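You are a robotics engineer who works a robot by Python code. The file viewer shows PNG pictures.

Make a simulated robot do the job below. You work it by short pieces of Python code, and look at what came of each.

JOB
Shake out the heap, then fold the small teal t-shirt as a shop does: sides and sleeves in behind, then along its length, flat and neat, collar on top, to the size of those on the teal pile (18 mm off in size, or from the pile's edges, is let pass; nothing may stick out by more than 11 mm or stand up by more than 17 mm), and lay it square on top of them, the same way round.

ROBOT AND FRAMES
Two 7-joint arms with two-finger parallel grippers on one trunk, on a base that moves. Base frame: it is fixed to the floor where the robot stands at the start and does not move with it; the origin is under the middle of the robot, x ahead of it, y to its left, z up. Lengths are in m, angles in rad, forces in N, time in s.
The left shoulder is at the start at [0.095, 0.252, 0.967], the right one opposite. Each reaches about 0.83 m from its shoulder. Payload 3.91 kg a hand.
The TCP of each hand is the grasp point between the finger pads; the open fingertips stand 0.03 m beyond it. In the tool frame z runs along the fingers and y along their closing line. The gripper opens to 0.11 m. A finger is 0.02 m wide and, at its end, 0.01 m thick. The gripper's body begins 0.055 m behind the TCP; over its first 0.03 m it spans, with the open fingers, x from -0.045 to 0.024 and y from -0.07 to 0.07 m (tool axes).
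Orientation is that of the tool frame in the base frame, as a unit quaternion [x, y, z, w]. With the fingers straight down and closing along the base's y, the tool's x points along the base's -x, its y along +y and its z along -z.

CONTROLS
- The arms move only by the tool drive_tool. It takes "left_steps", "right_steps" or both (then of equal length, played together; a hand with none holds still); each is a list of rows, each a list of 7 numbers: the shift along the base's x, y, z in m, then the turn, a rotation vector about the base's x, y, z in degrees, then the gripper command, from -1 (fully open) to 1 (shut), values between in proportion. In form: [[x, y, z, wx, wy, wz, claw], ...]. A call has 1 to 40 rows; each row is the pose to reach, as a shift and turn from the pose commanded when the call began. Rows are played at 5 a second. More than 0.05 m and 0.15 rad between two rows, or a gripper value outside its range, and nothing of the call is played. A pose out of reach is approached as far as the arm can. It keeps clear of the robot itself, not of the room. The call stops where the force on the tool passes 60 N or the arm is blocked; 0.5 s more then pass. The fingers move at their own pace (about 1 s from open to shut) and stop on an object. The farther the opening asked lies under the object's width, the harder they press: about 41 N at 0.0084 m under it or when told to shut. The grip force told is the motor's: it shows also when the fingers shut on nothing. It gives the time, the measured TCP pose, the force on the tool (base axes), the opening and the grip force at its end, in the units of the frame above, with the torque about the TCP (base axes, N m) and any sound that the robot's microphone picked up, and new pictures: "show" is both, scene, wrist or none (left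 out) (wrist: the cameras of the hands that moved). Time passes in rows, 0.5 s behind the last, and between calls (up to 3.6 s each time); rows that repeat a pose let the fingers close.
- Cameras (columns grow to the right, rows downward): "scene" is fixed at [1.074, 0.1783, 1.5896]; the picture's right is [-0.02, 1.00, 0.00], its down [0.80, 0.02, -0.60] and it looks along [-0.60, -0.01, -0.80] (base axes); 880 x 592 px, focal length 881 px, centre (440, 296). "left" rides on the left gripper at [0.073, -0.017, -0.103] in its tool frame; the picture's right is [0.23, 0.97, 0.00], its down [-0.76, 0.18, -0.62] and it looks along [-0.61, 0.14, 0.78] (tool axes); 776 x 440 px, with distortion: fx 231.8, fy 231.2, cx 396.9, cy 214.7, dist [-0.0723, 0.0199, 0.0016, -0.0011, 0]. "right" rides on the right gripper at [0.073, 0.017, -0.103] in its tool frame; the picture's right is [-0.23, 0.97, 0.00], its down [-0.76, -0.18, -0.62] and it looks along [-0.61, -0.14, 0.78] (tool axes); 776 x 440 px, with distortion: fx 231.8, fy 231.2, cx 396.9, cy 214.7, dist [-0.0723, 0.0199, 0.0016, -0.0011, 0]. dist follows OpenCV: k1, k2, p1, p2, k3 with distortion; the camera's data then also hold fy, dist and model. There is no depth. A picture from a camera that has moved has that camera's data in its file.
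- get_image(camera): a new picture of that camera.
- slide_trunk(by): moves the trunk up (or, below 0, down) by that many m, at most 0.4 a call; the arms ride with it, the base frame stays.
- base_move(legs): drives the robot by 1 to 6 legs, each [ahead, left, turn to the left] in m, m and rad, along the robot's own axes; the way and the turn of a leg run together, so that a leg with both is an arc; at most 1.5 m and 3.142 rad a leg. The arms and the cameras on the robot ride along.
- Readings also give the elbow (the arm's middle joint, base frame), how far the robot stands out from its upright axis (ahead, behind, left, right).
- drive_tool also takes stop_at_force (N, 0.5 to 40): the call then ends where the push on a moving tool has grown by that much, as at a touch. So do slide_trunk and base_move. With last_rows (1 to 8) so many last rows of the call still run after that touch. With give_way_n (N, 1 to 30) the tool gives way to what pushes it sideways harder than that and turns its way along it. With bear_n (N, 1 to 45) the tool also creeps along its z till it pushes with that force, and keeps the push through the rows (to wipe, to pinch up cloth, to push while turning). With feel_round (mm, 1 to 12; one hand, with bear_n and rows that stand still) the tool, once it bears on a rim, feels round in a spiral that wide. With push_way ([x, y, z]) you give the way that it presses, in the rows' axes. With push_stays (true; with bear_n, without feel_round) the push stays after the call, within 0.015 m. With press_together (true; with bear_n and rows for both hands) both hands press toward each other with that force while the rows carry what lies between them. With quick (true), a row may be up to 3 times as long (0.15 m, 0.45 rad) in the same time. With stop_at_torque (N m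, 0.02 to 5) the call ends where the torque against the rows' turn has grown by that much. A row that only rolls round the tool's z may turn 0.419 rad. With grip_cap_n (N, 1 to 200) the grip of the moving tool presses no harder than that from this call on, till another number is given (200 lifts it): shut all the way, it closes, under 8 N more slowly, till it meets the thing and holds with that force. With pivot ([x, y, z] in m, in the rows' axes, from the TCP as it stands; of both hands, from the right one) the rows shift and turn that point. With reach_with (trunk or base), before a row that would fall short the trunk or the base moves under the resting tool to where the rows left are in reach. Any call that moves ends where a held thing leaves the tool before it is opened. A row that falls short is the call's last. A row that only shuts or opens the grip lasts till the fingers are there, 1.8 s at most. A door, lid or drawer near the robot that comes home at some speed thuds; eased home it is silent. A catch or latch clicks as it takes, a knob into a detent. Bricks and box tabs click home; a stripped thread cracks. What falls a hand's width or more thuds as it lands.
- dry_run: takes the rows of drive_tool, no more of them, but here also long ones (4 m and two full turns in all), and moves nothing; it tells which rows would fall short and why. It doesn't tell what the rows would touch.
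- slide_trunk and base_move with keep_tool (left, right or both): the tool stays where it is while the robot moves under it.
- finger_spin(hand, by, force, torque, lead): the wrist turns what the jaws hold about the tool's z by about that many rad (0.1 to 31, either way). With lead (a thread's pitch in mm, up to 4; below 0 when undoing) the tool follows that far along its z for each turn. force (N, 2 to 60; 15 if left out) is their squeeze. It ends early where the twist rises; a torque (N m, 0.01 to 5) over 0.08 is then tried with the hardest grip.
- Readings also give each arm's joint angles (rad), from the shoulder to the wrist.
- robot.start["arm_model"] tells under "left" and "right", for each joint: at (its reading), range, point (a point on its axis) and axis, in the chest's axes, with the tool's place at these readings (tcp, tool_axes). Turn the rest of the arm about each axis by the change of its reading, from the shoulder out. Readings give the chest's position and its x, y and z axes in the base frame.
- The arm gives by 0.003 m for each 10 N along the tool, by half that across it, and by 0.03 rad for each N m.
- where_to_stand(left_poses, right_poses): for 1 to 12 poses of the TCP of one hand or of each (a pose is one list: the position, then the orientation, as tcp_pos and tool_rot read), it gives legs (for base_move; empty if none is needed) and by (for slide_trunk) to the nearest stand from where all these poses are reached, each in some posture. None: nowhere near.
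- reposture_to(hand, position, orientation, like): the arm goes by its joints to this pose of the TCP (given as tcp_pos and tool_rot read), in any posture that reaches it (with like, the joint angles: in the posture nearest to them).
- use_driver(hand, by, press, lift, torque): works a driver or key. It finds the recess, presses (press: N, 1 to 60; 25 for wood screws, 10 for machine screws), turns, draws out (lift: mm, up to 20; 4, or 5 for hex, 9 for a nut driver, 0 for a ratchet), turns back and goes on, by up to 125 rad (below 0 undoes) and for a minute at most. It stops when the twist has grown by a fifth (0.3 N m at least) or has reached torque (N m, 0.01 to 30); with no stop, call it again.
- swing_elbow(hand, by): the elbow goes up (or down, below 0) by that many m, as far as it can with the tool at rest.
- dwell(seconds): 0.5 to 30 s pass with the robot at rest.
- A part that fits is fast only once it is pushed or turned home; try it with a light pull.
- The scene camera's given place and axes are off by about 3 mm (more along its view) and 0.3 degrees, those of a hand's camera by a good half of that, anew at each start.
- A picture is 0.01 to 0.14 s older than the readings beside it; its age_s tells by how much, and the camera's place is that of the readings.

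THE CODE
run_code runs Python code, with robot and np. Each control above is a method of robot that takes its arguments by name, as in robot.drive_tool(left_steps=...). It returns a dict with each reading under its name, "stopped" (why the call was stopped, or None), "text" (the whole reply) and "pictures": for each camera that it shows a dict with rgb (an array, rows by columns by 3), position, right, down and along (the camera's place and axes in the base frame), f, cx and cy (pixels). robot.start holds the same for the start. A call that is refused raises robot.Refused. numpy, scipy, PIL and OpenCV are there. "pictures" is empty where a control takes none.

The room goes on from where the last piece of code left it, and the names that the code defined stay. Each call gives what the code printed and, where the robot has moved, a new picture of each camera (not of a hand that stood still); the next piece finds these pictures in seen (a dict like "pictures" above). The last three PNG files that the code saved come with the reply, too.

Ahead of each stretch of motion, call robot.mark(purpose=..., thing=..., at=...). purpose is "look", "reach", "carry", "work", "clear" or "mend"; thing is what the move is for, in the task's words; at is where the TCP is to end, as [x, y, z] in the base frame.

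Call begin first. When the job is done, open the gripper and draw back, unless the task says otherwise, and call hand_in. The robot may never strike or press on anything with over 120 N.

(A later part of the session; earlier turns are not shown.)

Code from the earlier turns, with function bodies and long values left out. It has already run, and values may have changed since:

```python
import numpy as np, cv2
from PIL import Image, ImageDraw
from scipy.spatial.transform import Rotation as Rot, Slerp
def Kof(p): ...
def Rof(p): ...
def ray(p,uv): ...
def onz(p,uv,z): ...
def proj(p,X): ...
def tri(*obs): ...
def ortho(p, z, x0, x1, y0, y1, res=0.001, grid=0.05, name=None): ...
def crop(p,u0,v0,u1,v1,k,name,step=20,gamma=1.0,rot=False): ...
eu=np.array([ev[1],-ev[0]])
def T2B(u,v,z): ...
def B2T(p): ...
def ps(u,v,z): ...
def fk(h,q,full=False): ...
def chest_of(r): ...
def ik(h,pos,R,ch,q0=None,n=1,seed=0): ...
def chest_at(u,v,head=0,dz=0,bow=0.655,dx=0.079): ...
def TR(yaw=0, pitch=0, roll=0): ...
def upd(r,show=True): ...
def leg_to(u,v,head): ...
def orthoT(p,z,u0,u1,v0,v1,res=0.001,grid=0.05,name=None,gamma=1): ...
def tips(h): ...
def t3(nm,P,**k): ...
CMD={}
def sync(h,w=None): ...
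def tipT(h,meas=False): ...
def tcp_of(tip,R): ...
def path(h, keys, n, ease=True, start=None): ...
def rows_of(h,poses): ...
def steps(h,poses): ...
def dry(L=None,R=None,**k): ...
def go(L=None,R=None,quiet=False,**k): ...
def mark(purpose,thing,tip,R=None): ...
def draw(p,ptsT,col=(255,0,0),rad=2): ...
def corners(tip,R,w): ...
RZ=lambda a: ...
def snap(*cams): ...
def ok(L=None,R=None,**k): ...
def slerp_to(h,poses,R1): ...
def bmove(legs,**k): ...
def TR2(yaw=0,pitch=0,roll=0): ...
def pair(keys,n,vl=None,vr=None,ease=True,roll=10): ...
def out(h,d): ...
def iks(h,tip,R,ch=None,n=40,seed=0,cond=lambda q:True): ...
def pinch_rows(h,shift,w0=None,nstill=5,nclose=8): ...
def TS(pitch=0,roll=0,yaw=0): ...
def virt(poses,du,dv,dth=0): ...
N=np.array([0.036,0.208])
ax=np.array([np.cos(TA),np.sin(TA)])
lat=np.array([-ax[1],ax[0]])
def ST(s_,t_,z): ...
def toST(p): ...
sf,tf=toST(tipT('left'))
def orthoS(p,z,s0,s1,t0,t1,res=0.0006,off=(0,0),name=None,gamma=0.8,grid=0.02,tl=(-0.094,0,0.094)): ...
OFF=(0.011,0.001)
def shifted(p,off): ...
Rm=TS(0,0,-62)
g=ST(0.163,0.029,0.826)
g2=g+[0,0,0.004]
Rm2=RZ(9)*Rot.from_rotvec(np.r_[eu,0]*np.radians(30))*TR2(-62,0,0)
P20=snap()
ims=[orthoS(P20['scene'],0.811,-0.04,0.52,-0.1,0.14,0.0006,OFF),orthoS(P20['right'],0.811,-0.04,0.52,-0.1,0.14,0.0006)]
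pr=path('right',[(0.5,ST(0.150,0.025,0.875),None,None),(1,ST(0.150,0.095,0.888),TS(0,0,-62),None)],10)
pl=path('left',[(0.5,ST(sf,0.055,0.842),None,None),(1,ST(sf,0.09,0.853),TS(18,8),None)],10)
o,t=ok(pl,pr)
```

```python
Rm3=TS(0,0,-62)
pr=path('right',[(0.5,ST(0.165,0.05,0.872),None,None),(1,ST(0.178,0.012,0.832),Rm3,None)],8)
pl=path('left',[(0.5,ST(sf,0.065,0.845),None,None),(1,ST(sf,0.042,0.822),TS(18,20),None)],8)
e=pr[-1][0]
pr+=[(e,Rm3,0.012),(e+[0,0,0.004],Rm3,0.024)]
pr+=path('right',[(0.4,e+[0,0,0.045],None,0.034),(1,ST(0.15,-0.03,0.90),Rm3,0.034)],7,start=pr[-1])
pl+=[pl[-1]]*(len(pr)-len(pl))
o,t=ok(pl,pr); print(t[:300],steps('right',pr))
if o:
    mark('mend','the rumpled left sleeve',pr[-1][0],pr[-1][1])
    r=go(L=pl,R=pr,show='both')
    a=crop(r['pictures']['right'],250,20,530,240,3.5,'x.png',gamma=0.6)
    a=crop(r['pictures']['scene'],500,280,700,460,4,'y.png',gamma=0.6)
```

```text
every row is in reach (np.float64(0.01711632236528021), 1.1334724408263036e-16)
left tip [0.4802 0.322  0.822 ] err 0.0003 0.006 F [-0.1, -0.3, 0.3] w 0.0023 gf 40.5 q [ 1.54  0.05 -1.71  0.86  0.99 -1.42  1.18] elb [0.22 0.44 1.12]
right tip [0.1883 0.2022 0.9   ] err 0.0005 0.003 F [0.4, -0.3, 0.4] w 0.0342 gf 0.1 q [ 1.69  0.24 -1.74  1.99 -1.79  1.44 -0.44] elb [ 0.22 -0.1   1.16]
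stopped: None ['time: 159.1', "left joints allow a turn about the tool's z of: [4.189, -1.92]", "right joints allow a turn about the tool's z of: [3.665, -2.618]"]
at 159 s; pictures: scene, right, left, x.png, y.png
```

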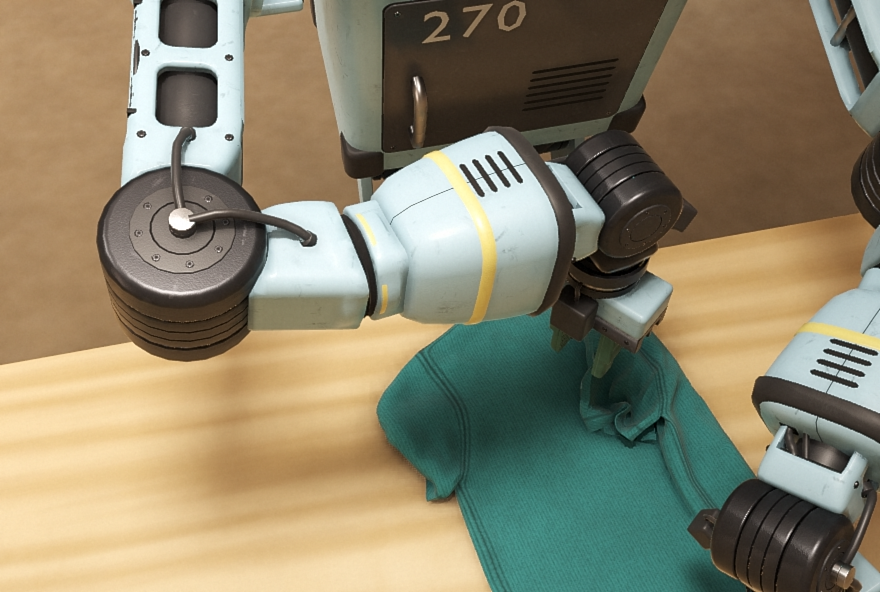

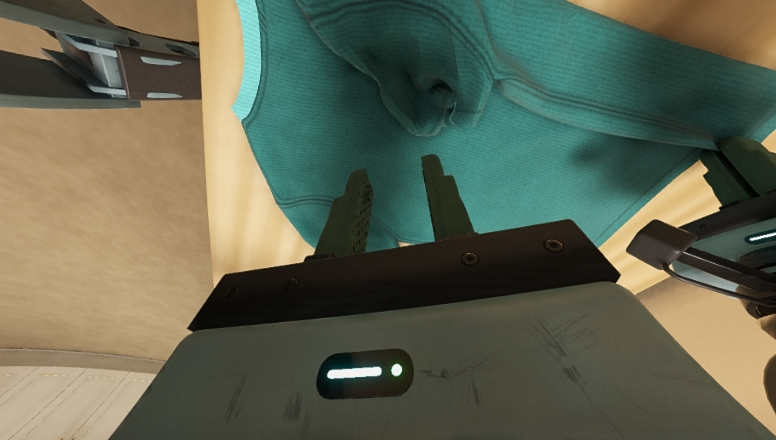

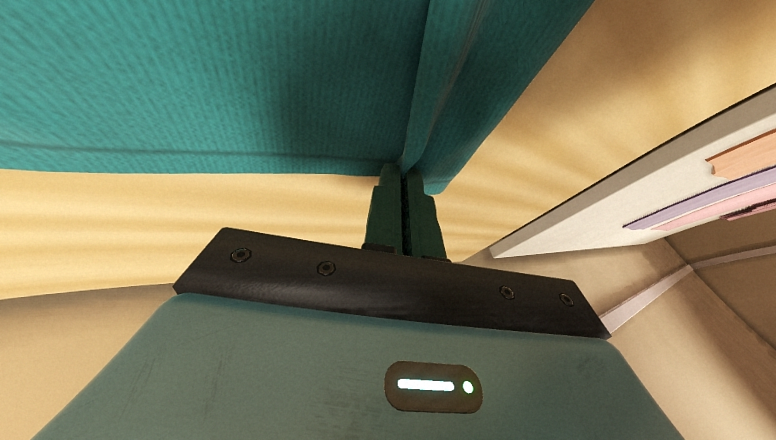

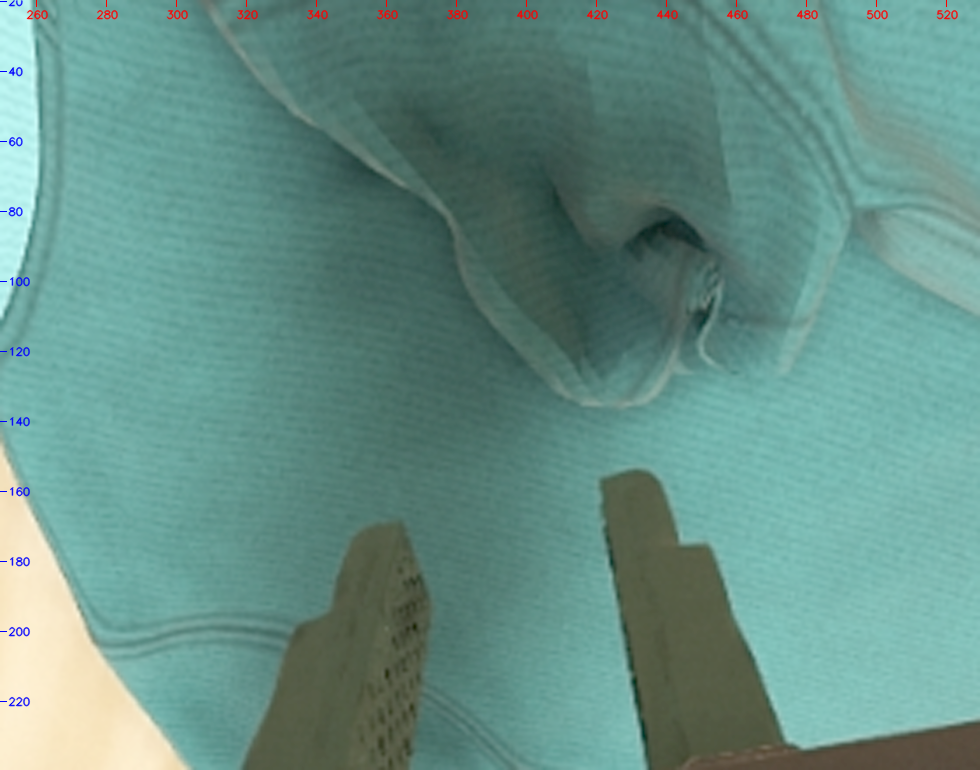

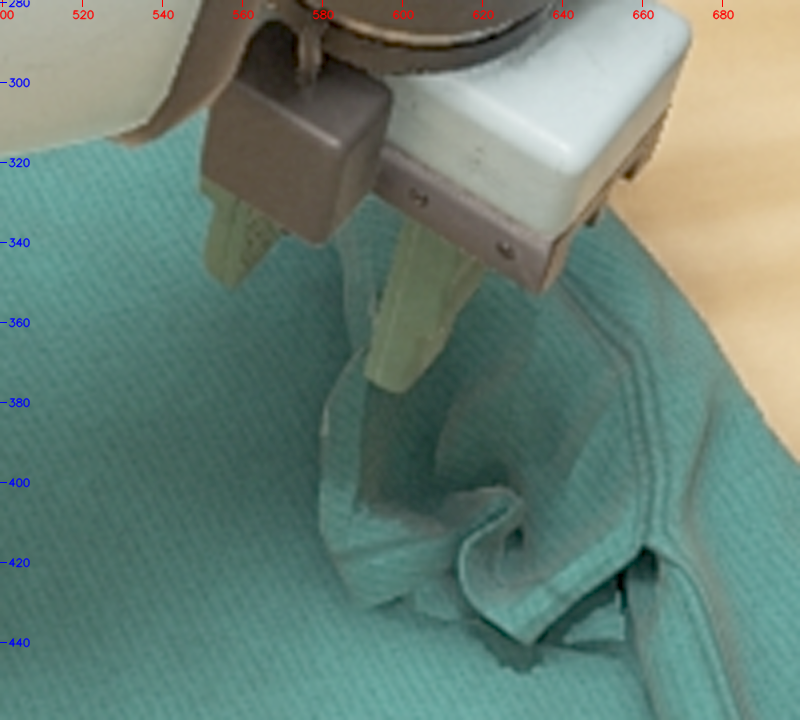

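```python
P21=snap(); PX={'scene':shifted(P21['scene'],OFF),'right':P21['right']}
for nm,a,b in[('underarm',(631,439),(473,126)),('armpit',(662,416),(493,79)),('bend',(590,366),(380,85)),('ridge end',(580,412),(412,133)),('end',(592,431),(436,134)),('pleat',(629,404),(451,98))]:
    X,e=tri((PX['scene'],a),(PX['right'],b)); T=B2T(X); print(nm,toST(T),round(T[2],4),e)
ims=[orthoS(P21['scene'],0.82,-0.02,0.3,-0.08,0.14,0.0004,OFF,gamma=0.65),orthoS(P21['right'],0.82,-0.02,0.3,-0.08,0.14,0.0004,gamma=0.65)]
Image.fromarray(np.hstack(ims)).save('c.png')
```

```text
underarm [0.2119 0.0008] 0.8297 [0.0034, 0.0034]
armpit [0.2062 0.0382] 0.8392 [0.0016, 0.0016]
bend [0.1237 0.0077] 0.8256 [0.0008, 0.0008]
ridge end [ 0.1626 -0.0247] 0.8176 [0.0012, 0.0012]
end [ 0.1851 -0.0215] 0.8136 [0.0004, 0.0004]
pleat [0.1814 0.0164] 0.8368 [0.0014, 0.0014]
at 159 s; pictures: c.png
```

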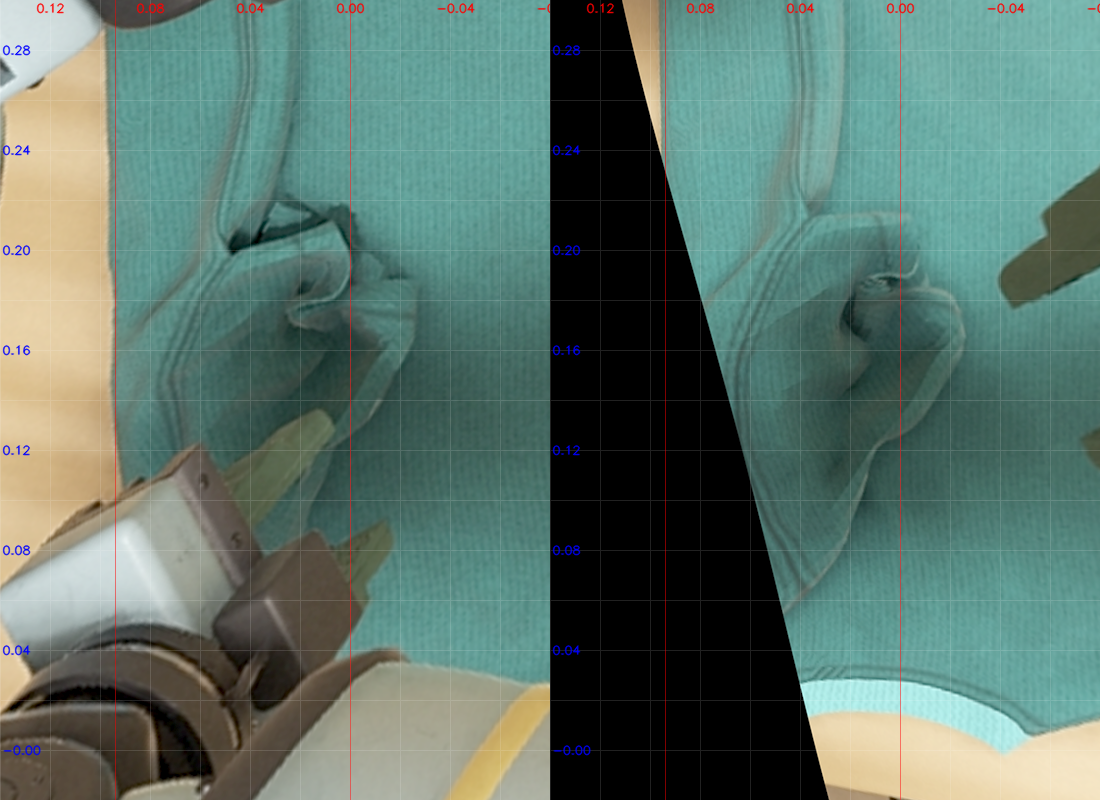

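```python
Rm=TS(0,0,-38); g=ST(0.160,-0.016,0.8125)
pr=path('right',[(0.65,g+[0,0,0.03],Rm,0.032),(1,g,Rm,0.032)],9)
mark('mend','the rumpled left sleeve',g,Rm)
r=go(R=pr,show='wrist')
a=crop(r['pictures']['right'],300,80,500,250,3,'x.png',gamma=0.6)
cd=0.6*ax+0.8*lat
pr=[(g+np.r_[cd*0.005*f,0],Rm,0.032*(1-f)) for f in(0.2,0.4,0.6,0.8,1,1)]
pr+=path('right',[(1,pr[-1][0]+[0,0,0.02],None,None)],3,start=pr[-1])
r=go(R=pr,show='wrist')
b=crop(r['pictures']['right'],300,80,500,250,3,'x.png',gamma=0.6)
Image.fromarray(np.hstack([a,b])).save('x.png')
```

```text
right tip [0.1963 0.2178 0.8122] err 0.0004 0.003 F [0.2, -0.3, 0.2] w 0.0312 gf 0.0 q [ 1.59  0.16 -1.9   1.8  -1.91  1.29 -0.9 ] elb [ 0.22 -0.07  1.13]
stopped: None ['time: 161.1', "right joints allow a turn about the tool's z of: [4.538, -2.094]"]
right tip [0.1991 0.2222 0.8328] err 0.0005 0.003 F [0.5, -0.7, 0.0] w 0.0027 gf 36.3 q [ 1.62  0.16 -1.87  1.82 -1.88  1.31 -0.9 ] elb [ 0.22 -0.07  1.14]
stopped: None ['time: 163.2', "right joints allow a turn about the tool's z of: [4.363, -2.094]"]
at 163 s; pictures: scene, right, x.png
```

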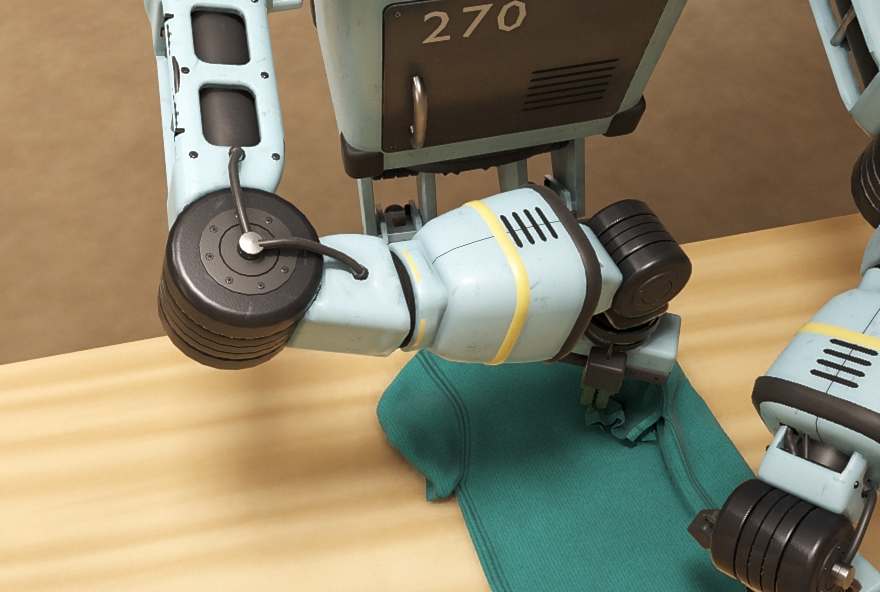

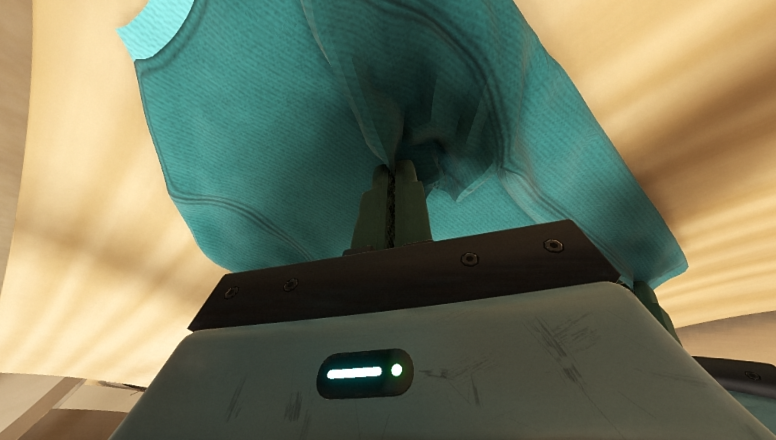

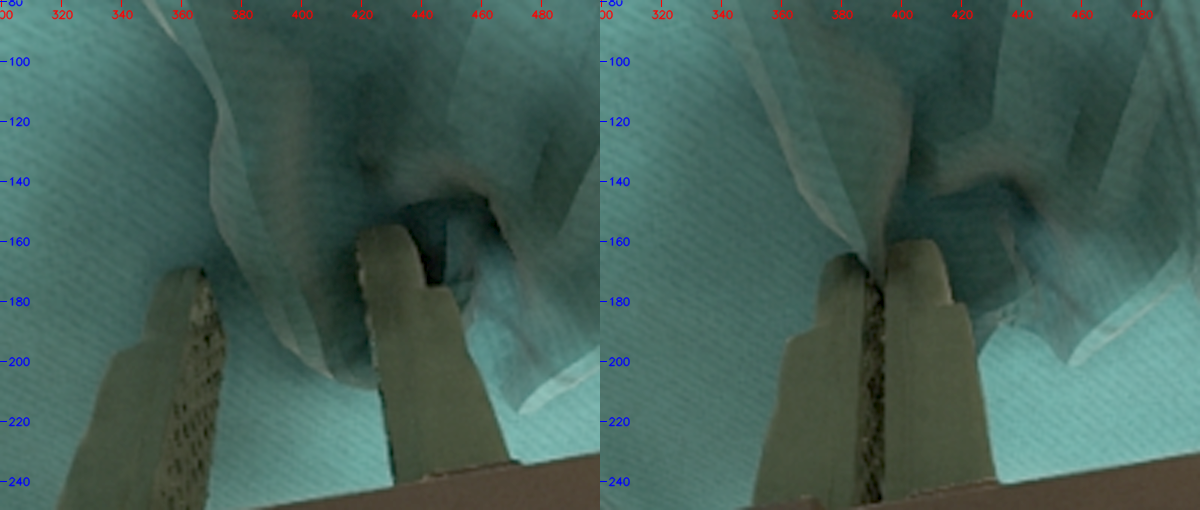

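```python
Rm2=TS(0,0,-58)
pr=path('right',[(0.5,ST(0.147,-0.033,0.836),None,None),(1,ST(0.128,-0.049,0.824),Rm2,None)],8)
r=go(R=pr,show='both')
P22=snap()
ims=[orthoS(P22['scene'],0.815,-0.02,0.3,-0.08,0.14,0.0004,OFF,gamma=0.65),orthoS(P22['right'],0.815,-0.02,0.3,-0.08,0.14,0.0004,gamma=0.65)]
Image.fromarray(np.hstack(ims)).save('c.png')
```

```text
right tip [0.1695 0.1799 0.8243] err 0.0008 0.004 F [0.2, -0.3, 0.2] w 0.0027 gf 36.7 q [ 1.57  0.28 -1.87  2.   -1.98  1.35 -0.49] elb [ 0.21 -0.12  1.12]
stopped: None ['time: 165.3', "right joints allow a turn about the tool's z of: [4.014, -2.618]"]
at 165 s; pictures: scene, right, c.png
```

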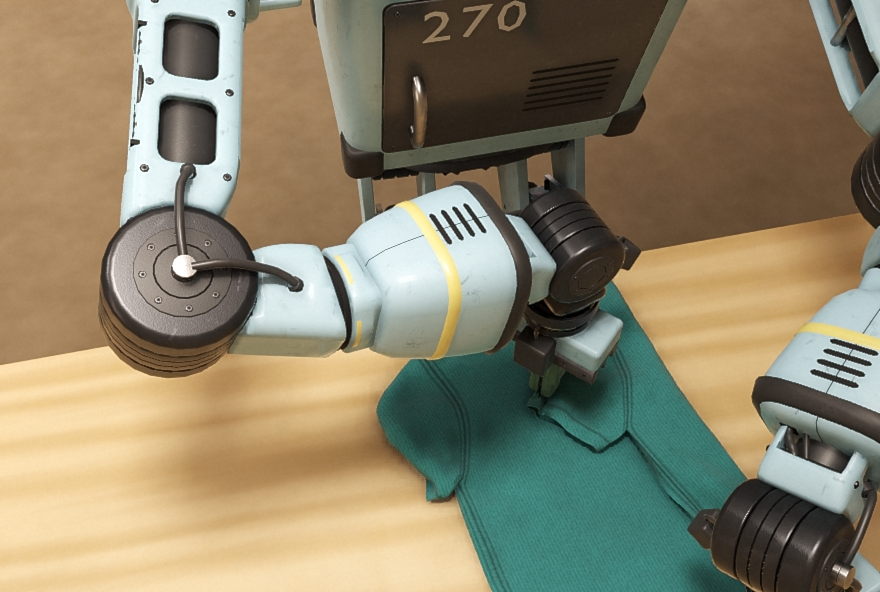

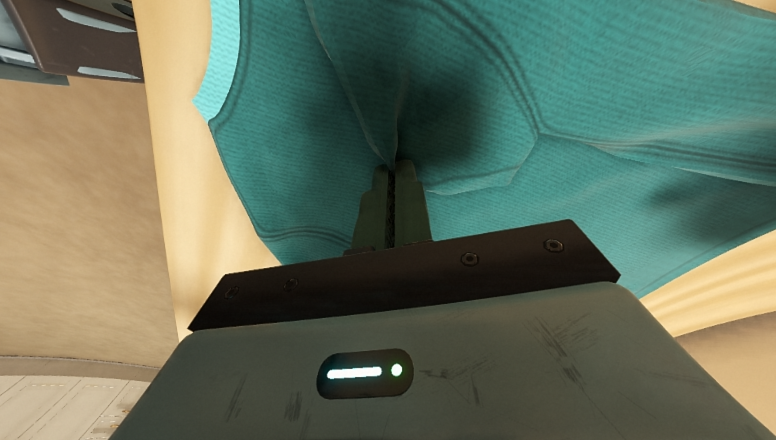

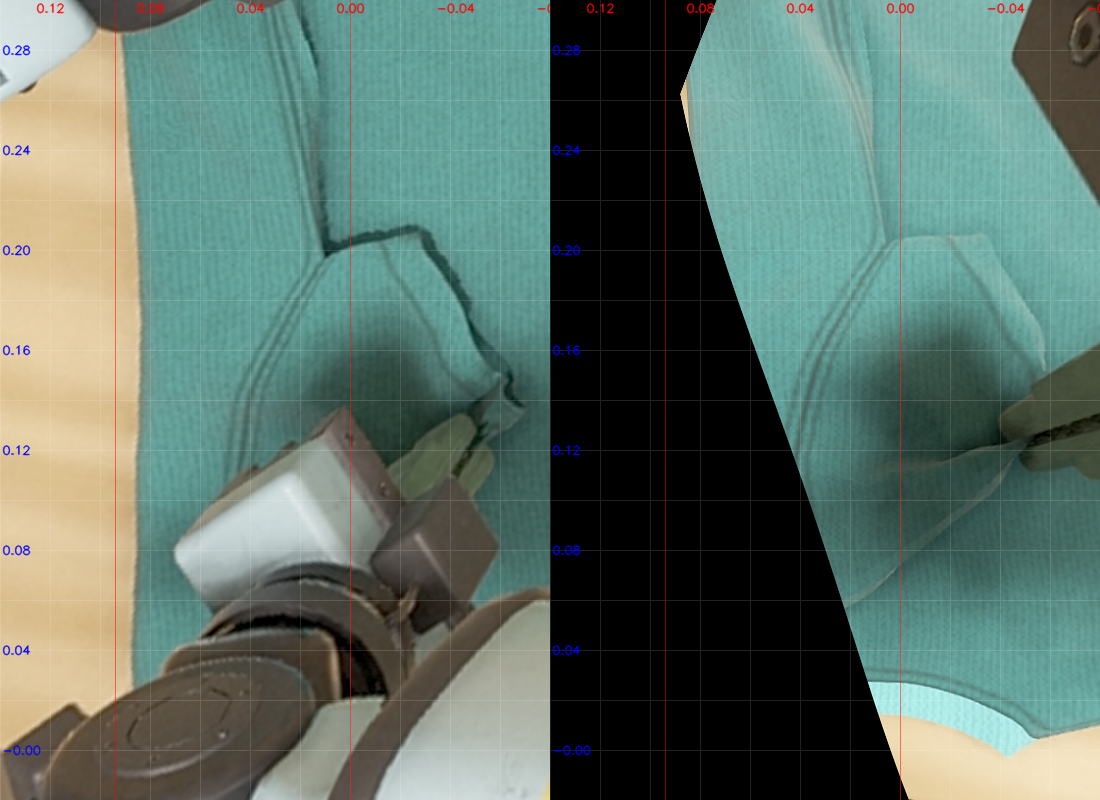

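```python
def edge_pts(p,pts,z,off=(0,0)):
    return toST(B2T(onz(p,pts,z))[...,:2]+np.array(off))
def teal(p):
    a=p['rgb'].astype(float); return (a[...,1]-a[...,0])/(a.sum(-1)+30)
def scan_t(p,s_,z,t_in,t_out,off=(0,0),thr=0.02):
    ts=np.linspace(t_in,t_out,400); P=np.array([T2B(*(ST(s_,t_,z)-[off[0],off[1],0])) for t_ in ts])
    uv=proj(p,P).astype(np.float32); m=cv2.remap(teal(p).astype(np.float32),uv[None,:,0],uv[None,:,1],cv2.INTER_LINEAR,borderValue=np.nan)[0]
    lo=np.nanmin(m);hi=np.nanmax(m)
    if not(hi>0.04 and lo<0): return np.nan
    i=np.where(m<(lo+hi)/2)[0]; return ts[i[0]]
print('left cam',[(s_,round(scan_t(P22['left'],s_,0.808,0.07,0.13),4)) for s_ in(0.36,0.38,0.40,0.42,0.44,0.46,0.48)])
print('scene',[(s_,round(scan_t(P22['scene'],s_,0.811,0.07,0.11,OFF),4)) for s_ in(0.04,0.08,0.12,0.16,0.2,0.24,0.28)])
print(toST(B2T(P22['left']['position'])),P22['left']['position'][2])
orthoS(P22['left'],0.806,0.32,0.54,-0.2,0.14,0.0004,name='a.png',gamma=0.7)
```

```text
left cam [(0.36, np.float64(0.101)), (0.38, np.float64(0.1029)), (0.4, np.float64(0.1046)), (0.42, np.float64(0.1056)), (0.44, np.float64(0.1059)), (0.46, np.float64(0.1053)), (0.48, np.float64(0.1016))]
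scene [(0.04, np.float64(0.0887)), (0.08, np.float64(0.07)), (0.12, np.float64(0.0864)), (0.16, np.float64(0.0849)), (0.2, np.float64(0.0863)), (0.24, np.float64(0.0895)), (0.28, np.float64(0.0929))]
[ 0.3493 -0.0186] 0.914
at 165 s; pictures: a.png
```

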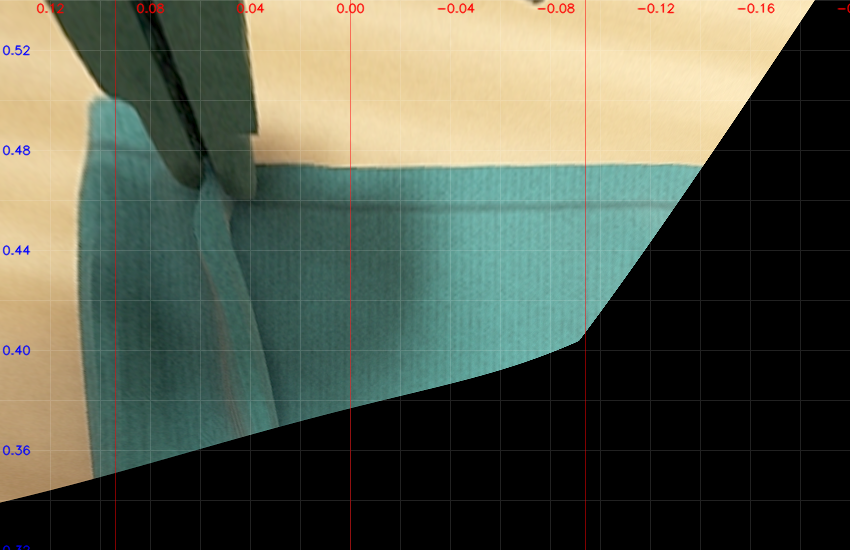

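```python
Rf=TS(18,22); ef=ST(sf,0.027,0.815); en=ST(0.127,-0.047,0.819)
pl=path('left',[(1,ef,Rf,None)],3); pr=path('right',[(1,en,None,None)],3)
pl+=[(ef,Rf,0.010),(ef+np.r_[-0.004*lat,0.003],Rf,0.02)]
pr+=[(en,Rm2,0.010),(en+np.r_[-0.003*ax,0.002],Rm2,0.02)]
mark('work','fold the left side and sleeve in',ef,Rf)
r=go(L=pl,R=pr,quiet=True)
pl=path('left',[(0.35,ST(sf,0.002,0.85),None,0.03),(1,ST(0.43,0.0,0.95),TS(18,0),0.036)],10)
pr=path('right',[(0.35,ST(0.118,-0.052,0.855),None,0.03),(1,ST(0.13,-0.06,0.96),TS(0,0,-25),0.036)],10)
o,t=ok(pl,pr); print(t[:300])
if o:
    mark('clear','the folded left side',pr[-1][0],pr[-1][1])
    r=go(L=pl,R=pr)
    P23=snap()
    ims=[orthoS(P23['scene'],0.811,-0.04,0.52,-0.26,0.14,0.0008,OFF),orthoS(P23['right'],0.811,-0.04,0.52,-0.26,0.14,0.0008),orthoS(P23['left'],0.807,-0.04,0.52,-0.26,0.14,0.0008)]
    Image.fromarray(np.hstack(ims)).save('c.png')
```

```text
stopped: None ['time: 172.0', "left joints allow a turn about the tool's z of: [4.189, -1.92]", "right joints allow a turn about the tool's z of: [4.014, -2.618]"]
every row is in reach
left tip [0.4604 0.2769 0.9505] err 0.0007 0.005 F [0.4, -0.4, 0.3] w 0.0357 gf 0.1 q [ 1.7   0.3  -1.54  1.38  1.13 -1.44  1.26] elb [0.22 0.52 1.18]
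right tip [0.1739 0.1697 0.9602] err 0.0003 0.003 F [0.1, -0.4, 0.2] w 0.0346 gf 0.0 q [ 1.85  0.34 -1.71  2.16 -1.65  1.46 -1.04] elb [ 0.22 -0.13  1.22]
stopped: None ['time: 174.6', "left joints allow a turn about the tool's z of: [4.363, -2.443]", "right joints allow a turn about the tool's z of: [4.014, -1.92]"]
at 175 s; pictures: scene, right, left, c.png
```

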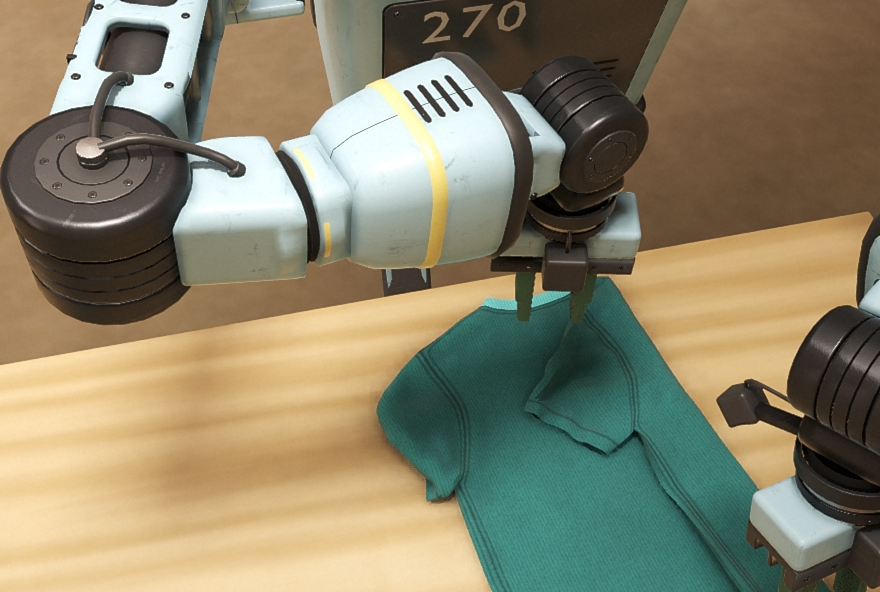

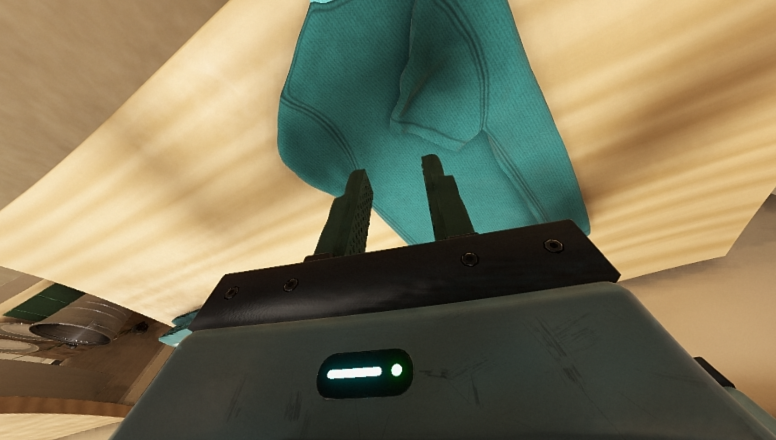

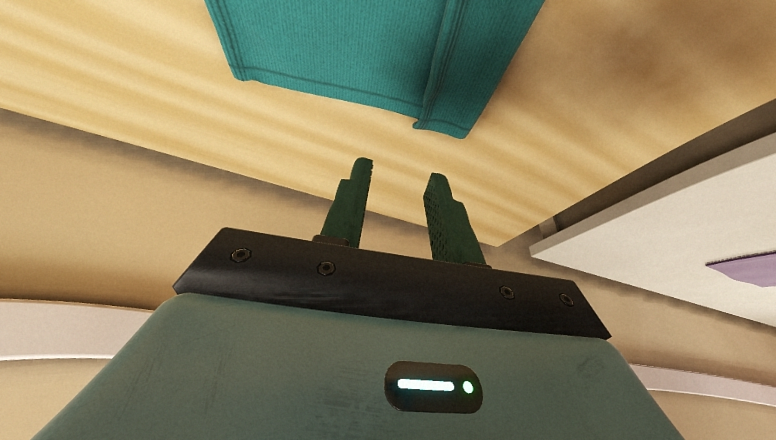

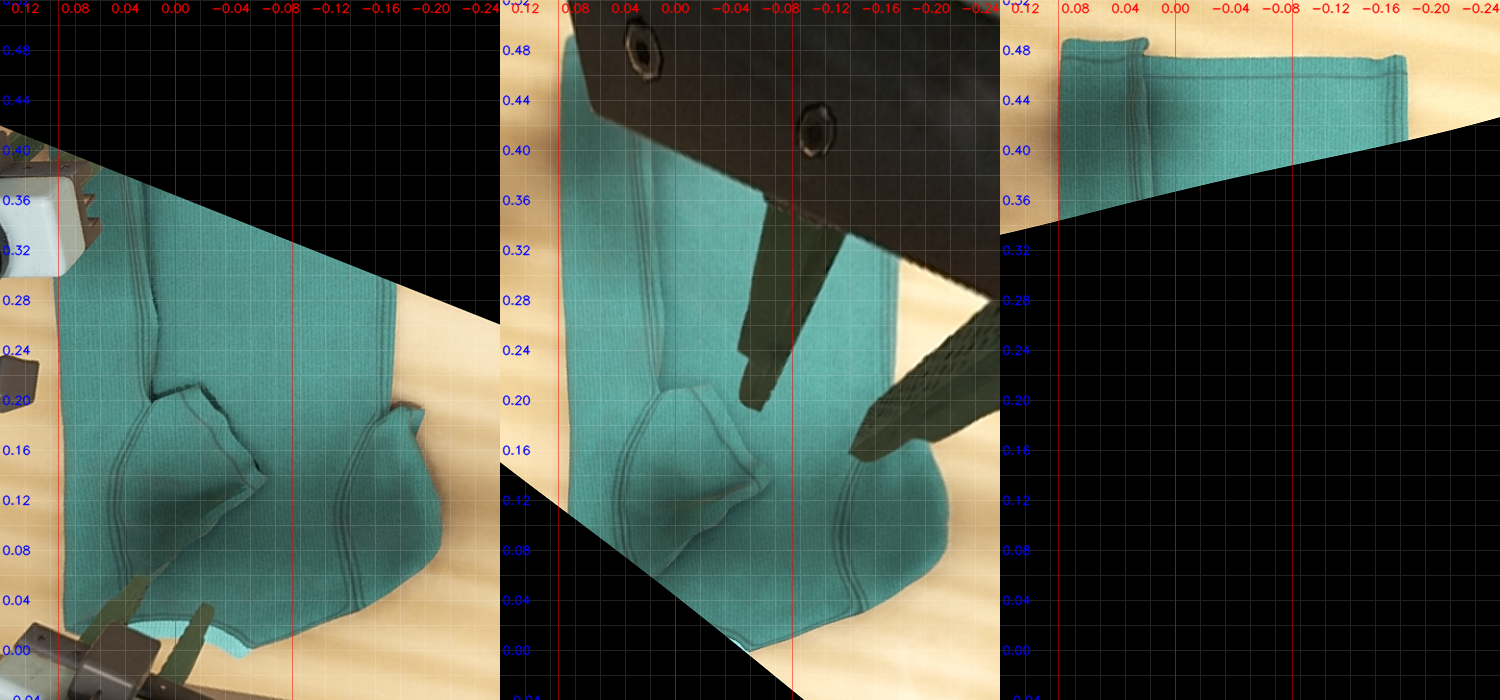

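```python
mark('reach','the right sleeve and hem corner of the teal t-shirt',(0.19,-0.02,0.96),CMD['right'][1])
r=bmove([leg_to(-0.118,0.01,0)])
P24=snap()
ims=[orthoS(P24['scene'],0.811,-0.04,0.52,-0.28,0.12,0.0008,OFF),orthoS(P24['right'],0.811,-0.04,0.52,-0.28,0.12,0.0008),orthoS(P24['left'],0.807,-0.04,0.52,-0.28,0.12,0.0008)]
Image.fromarray(np.hstack(ims)).save('c.png')
```

```text
left [0.4791 0.084  0.9505] [0.1, -0.1, 0.6] 0.0357
right [ 0.1923 -0.0239  0.9604] [0.4, -0.1, 0.5] 0.0346
base [-0.115   0.0077  0.    ] -0.018056342452890426 stopped None
at 177 s; pictures: scene, right, left, c.png
```

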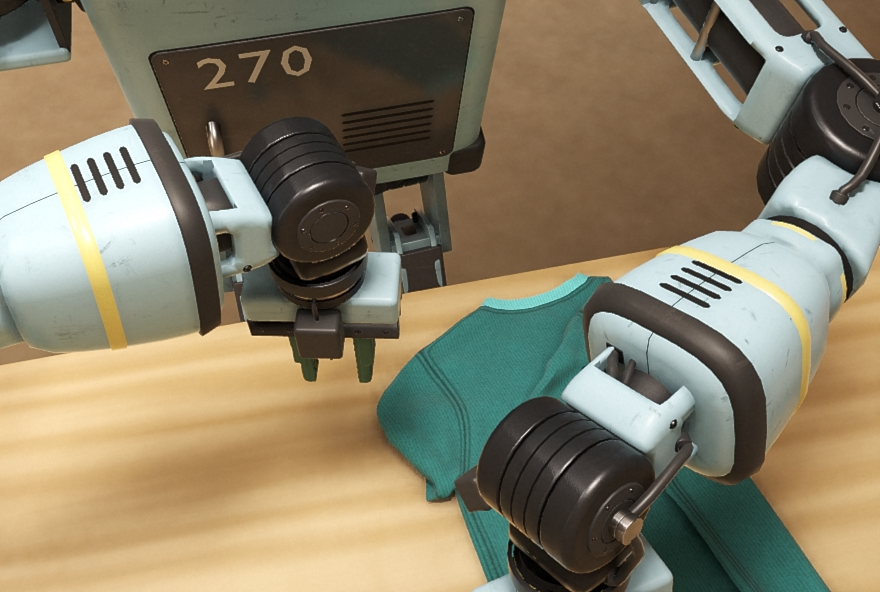

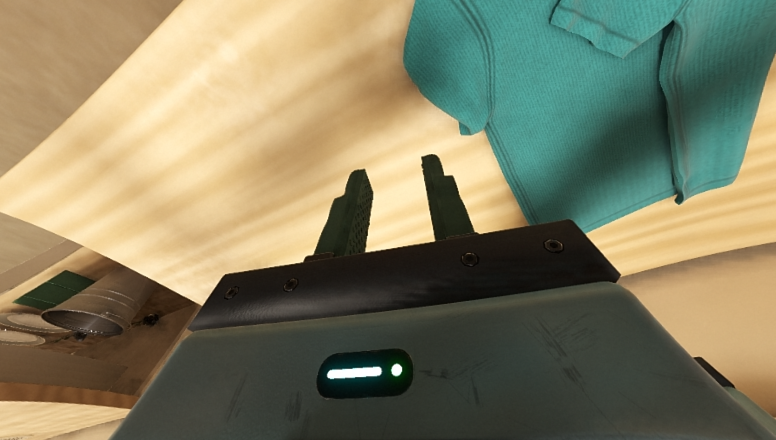

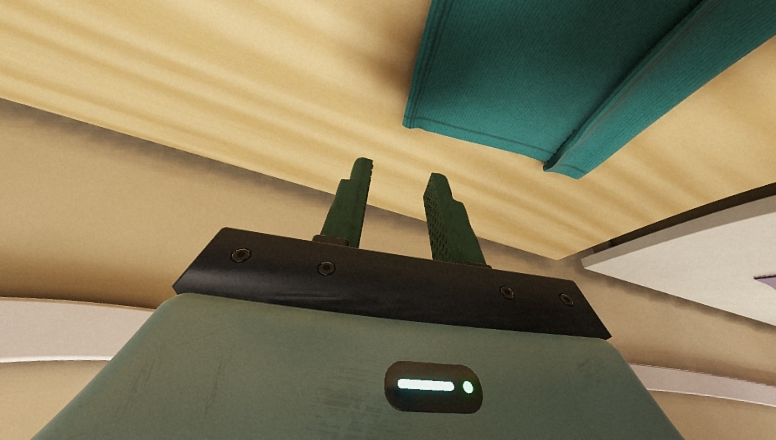

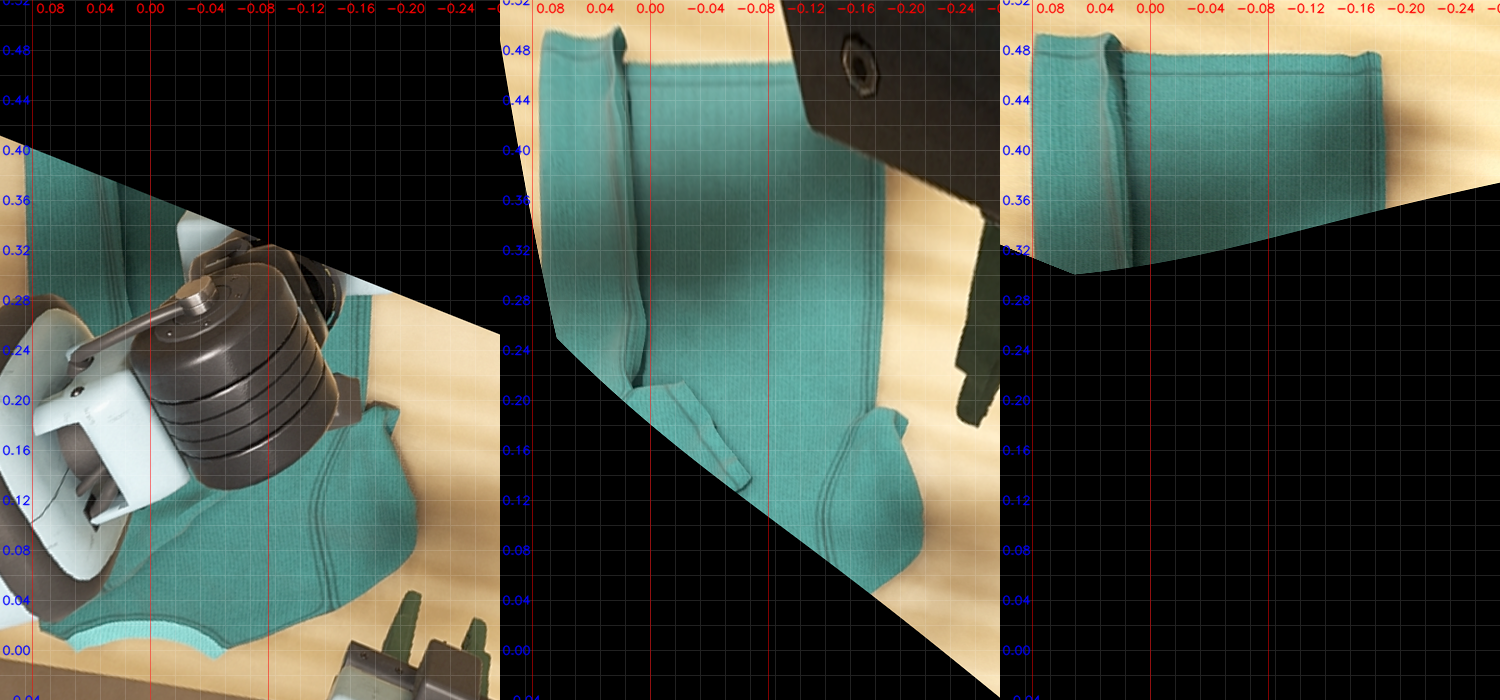

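```python
N=N-0.004*lat+0.001*ax; OFF=tuple(np.array(OFF)-0.004*lat+0.001*ax)
Rn=TS(0,0,-58); gn=ST(0.066,-0.188,0.813)
for pit in(12,18,24):
    Rf=TS(pit,0); gf=ST(0.456,-0.177,0.812)
    pl=path('left',[(0.7,gf+[-0.008,0,0.04],Rf,0.036),(1,gf,Rf,0.036)],13)
    pr=path('right',[(0.7,gn+[0,0,0.04],Rn,0.034),(1,gn,Rn,0.034)],13)
    o,t=ok(pl+[(gf-[0,0,0.012],Rf,0)],pr+[(gn-[0,0,0.01],Rn,0)]); print(pit,t[:300])
    if o: break
if o:
    mark('reach','the right sleeve and hem corner of the teal t-shirt',gn,Rn)
    r=go(L=pl,R=pr)
```

```text
12 every row is in reach
left tip [0.5156 0.1014 0.8121] err 0.0008 0.004 F [0.2, -0.7, 0.3] w 0.0357 gf 0.1 q [ 1.51  0.12 -1.57  0.83  1.16 -1.19  0.95] elb [0.23 0.27 1.11]
right tip [0.1324 0.0285 0.8132] err 0.0007 0.003 F [0.2, -0.7, 0.7] w 0.0346 gf 0.0 q [ 1.52  0.11 -1.92  2.   -2.03  1.38 -0.3 ] elb [ 0.23 -0.25  1.11]
stopped: None ['time: 180.0', "left joints allow a turn about the tool's z of: [3.84, -2.094]", "right joints allow a turn about the tool's z of: [3.84, -2.967]"]
at 180 s; pictures: scene, right, left
```

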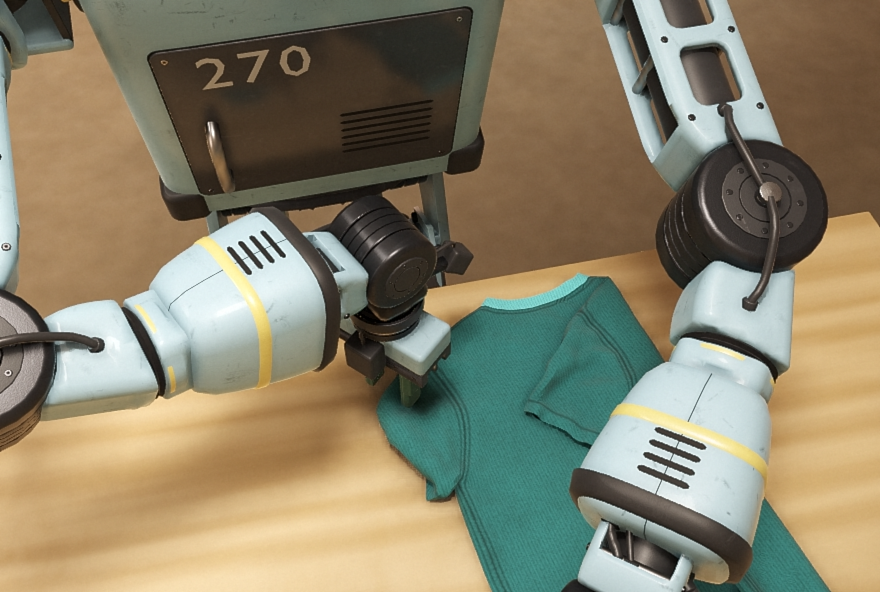

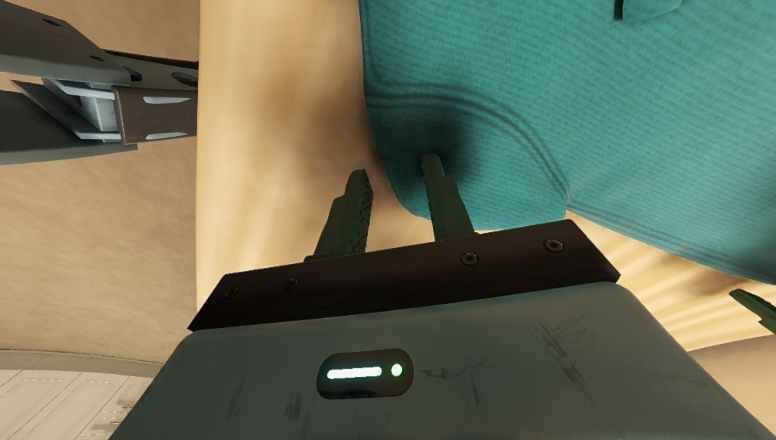

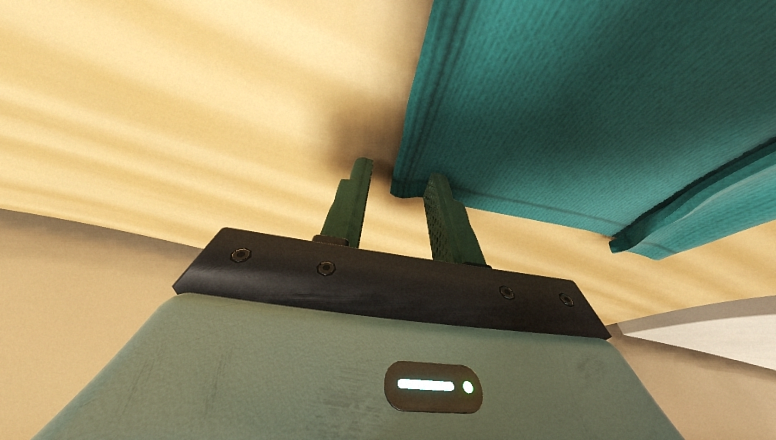

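```python
cd=0.85*ax+0.53*lat
mark('work','pinch the right sleeve and hem corner',gn,Rn)
r=go(L=pinch_rows('left',0.011*lat),R=pinch_rows('right',0.010*cd),bear_n=6)
n0=tipT('right'); f0=tipT('left'); print(toST(n0),toST(f0))
sn,tn=toST(n0); sf,tf=toST(f0)
Rn2=Rn*Rot.from_euler('y',0,degrees=True)
pr=path('right',[(0.5,ST(sn-0.003,tn+0.006,0.835),None,None),(1,ST(sn-0.012,tn+0.026,0.865),Rn,None)],7)
pl=path('left',[(1,f0+np.r_[0.002*lat,0.012],None,None)],7)
mark('work','free the tucked right sleeve',pr[-1][0],Rn)
r=go(L=pl,R=pr,show='both')
crop(r['pictures']['scene'],340,330,520,520,4,'y.png',gamma=0.6)
```

```text
left tip [0.5165 0.1106 0.8032] err 0.0093 0.006 F [0.4, -2.0, 5.7] w 0.0023 gf 41.1 q [ 1.49  0.14 -1.56  0.82  1.15 -1.17  0.93] elb [0.23 0.28 1.1 ]
right tip [0.1388 0.0347 0.8031] err 0.0101 0.004 F [-0.5, -1.9, 6.2] w 0.003 gf 4.6 q [ 1.51  0.1  -1.93  1.95 -2.04  1.35 -0.32] elb [ 0.23 -0.25  1.1 ]
stopped: None ['time: 182.9', "left joints allow a turn about the tool's z of: [3.84, -2.094]", "right joints allow a turn about the tool's z of: [4.014, -2.793]"]
[ 0.0729 -0.1835] [ 0.4579 -0.1685]
left tip [0.5159 0.1145 0.8124] err 0.0033 0.005 F [-0.4, -0.8, -0.2] w 0.0023 gf 40.8 q [ 1.5   0.16 -1.55  0.87  1.15 -1.19  0.94] elb [0.23 0.28 1.11]
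right tip [0.1239 0.0585 0.8643] err 0.0013 0.009 F [0.5, -0.4, -0.2] w 0.003 gf 4.3 q [ 1.58  0.02 -1.82  2.01 -1.92  1.47 -0.25] elb [ 0.24 -0.22  1.13]
stopped: None ['time: 185.2', "left joints allow a turn about the tool's z of: [3.84, -2.094]", "right joints allow a turn about the tool's z of: [3.491, -2.793]"]
at 185 s; pictures: scene, right, left, y.png
```

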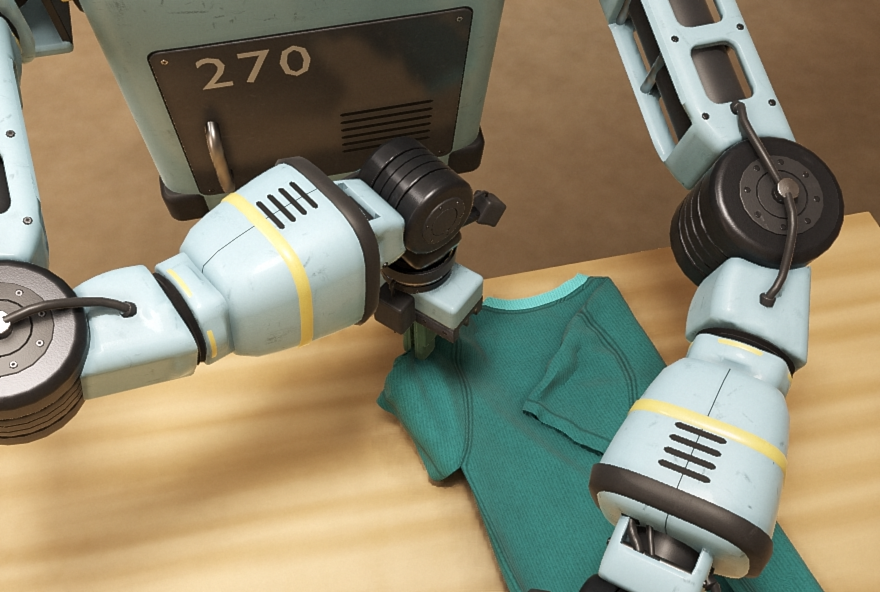

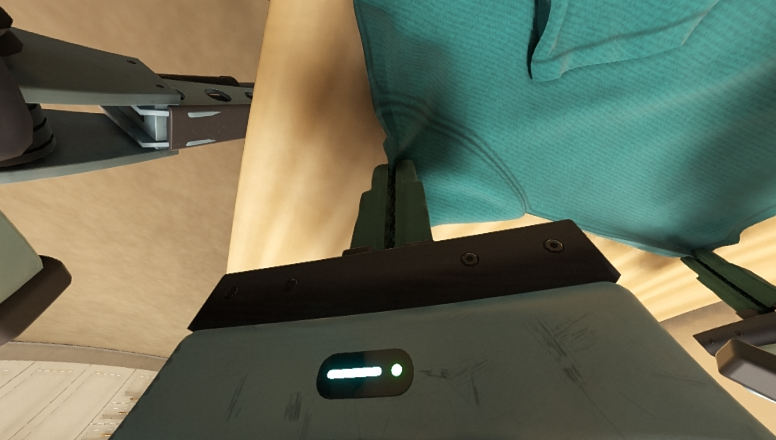

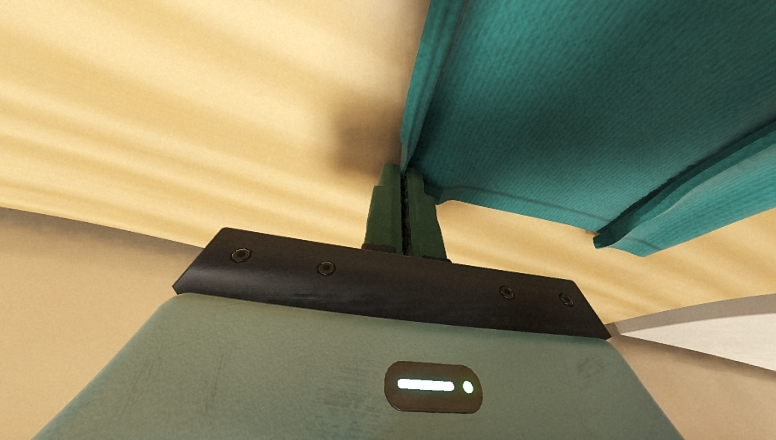

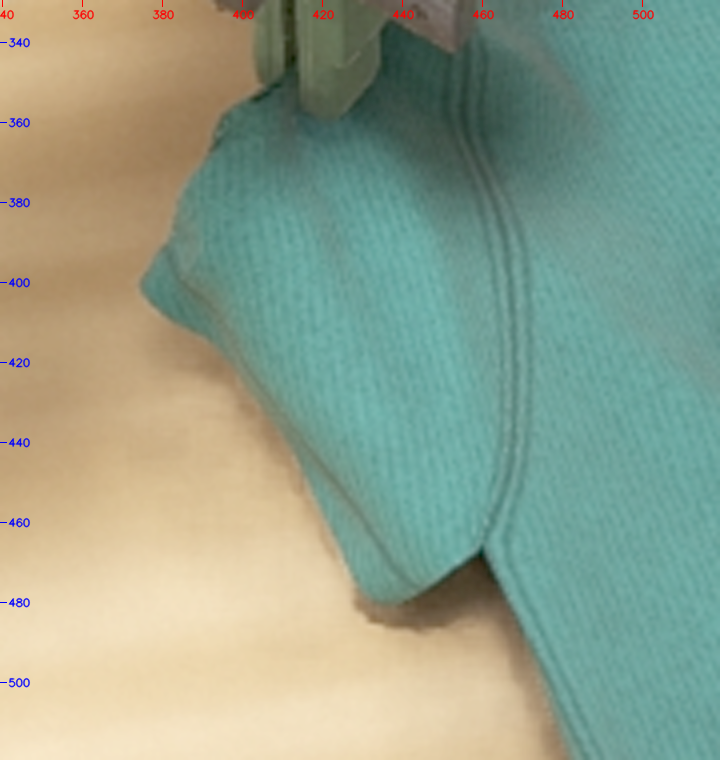

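```python
sync('left')
def lean(R,deg):  # about the closing axis; >0 points the fingers toward tool -x
    return R*Rot.from_euler('y',-deg,degrees=True)
print(lean(Rn,20).apply([0,0,1]),Rn.apply([-1,0,0]))
e=ST(sn-0.003,tn-0.001,0.813)
pr=path('right',[(0.55,ST(sn-0.010,tn+0.016,0.832),lean(Rn,22),None),(1,e,lean(Rn,10),None)],8)
pr+=[(e,lean(Rn,10),0.012),(e+np.r_[-0.004*cd,0.002],lean(Rn,10),0.024)]
pr+=path('right',[(0.5,e+np.r_[-0.008*cd,0.035],None,0.034),(1,ST(0.10,-0.232,0.855),Rn,0.034)],7,start=pr[-1])
o,t=ok(None,pr); print(t[:200],steps('right',pr))
if o:
    mark('work','lay the right sleeve flat',e,Rn)
    r=go(R=pr,show='both')
    P25=snap()
    ims=[orthoS(P25['scene'],0.811,-0.04,0.26,-0.3,0.0,0.0005,OFF),orthoS(P25['right'],0.810,-0.04,0.26,-0.3,0.0,0.0005)]
    Image.fromarray(np.hstack(ims)).save('c.png')
```

```text
[ 0.2796 -0.197  -0.9397] [ 0.8174 -0.5761  0.    ]
every row is in reach (np.float64(0.02254394202305481), 0.1127398529335147)
right tip [ 0.1746 -0.0083  0.8534] err 0.0022 0.005 F [-0.2, -0.3, 0.3] w 0.035 gf 0.0 q [ 1.64  0.26 -1.87  2.06 -1.92  1.37 -0.42] elb [ 0.24 -0.3   1.15]
stopped: None ['time: 190.2', "right joints allow a turn about the tool's z of: [3.84, -2.618]"]
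at 190 s; pictures: scene, right, c.png
```

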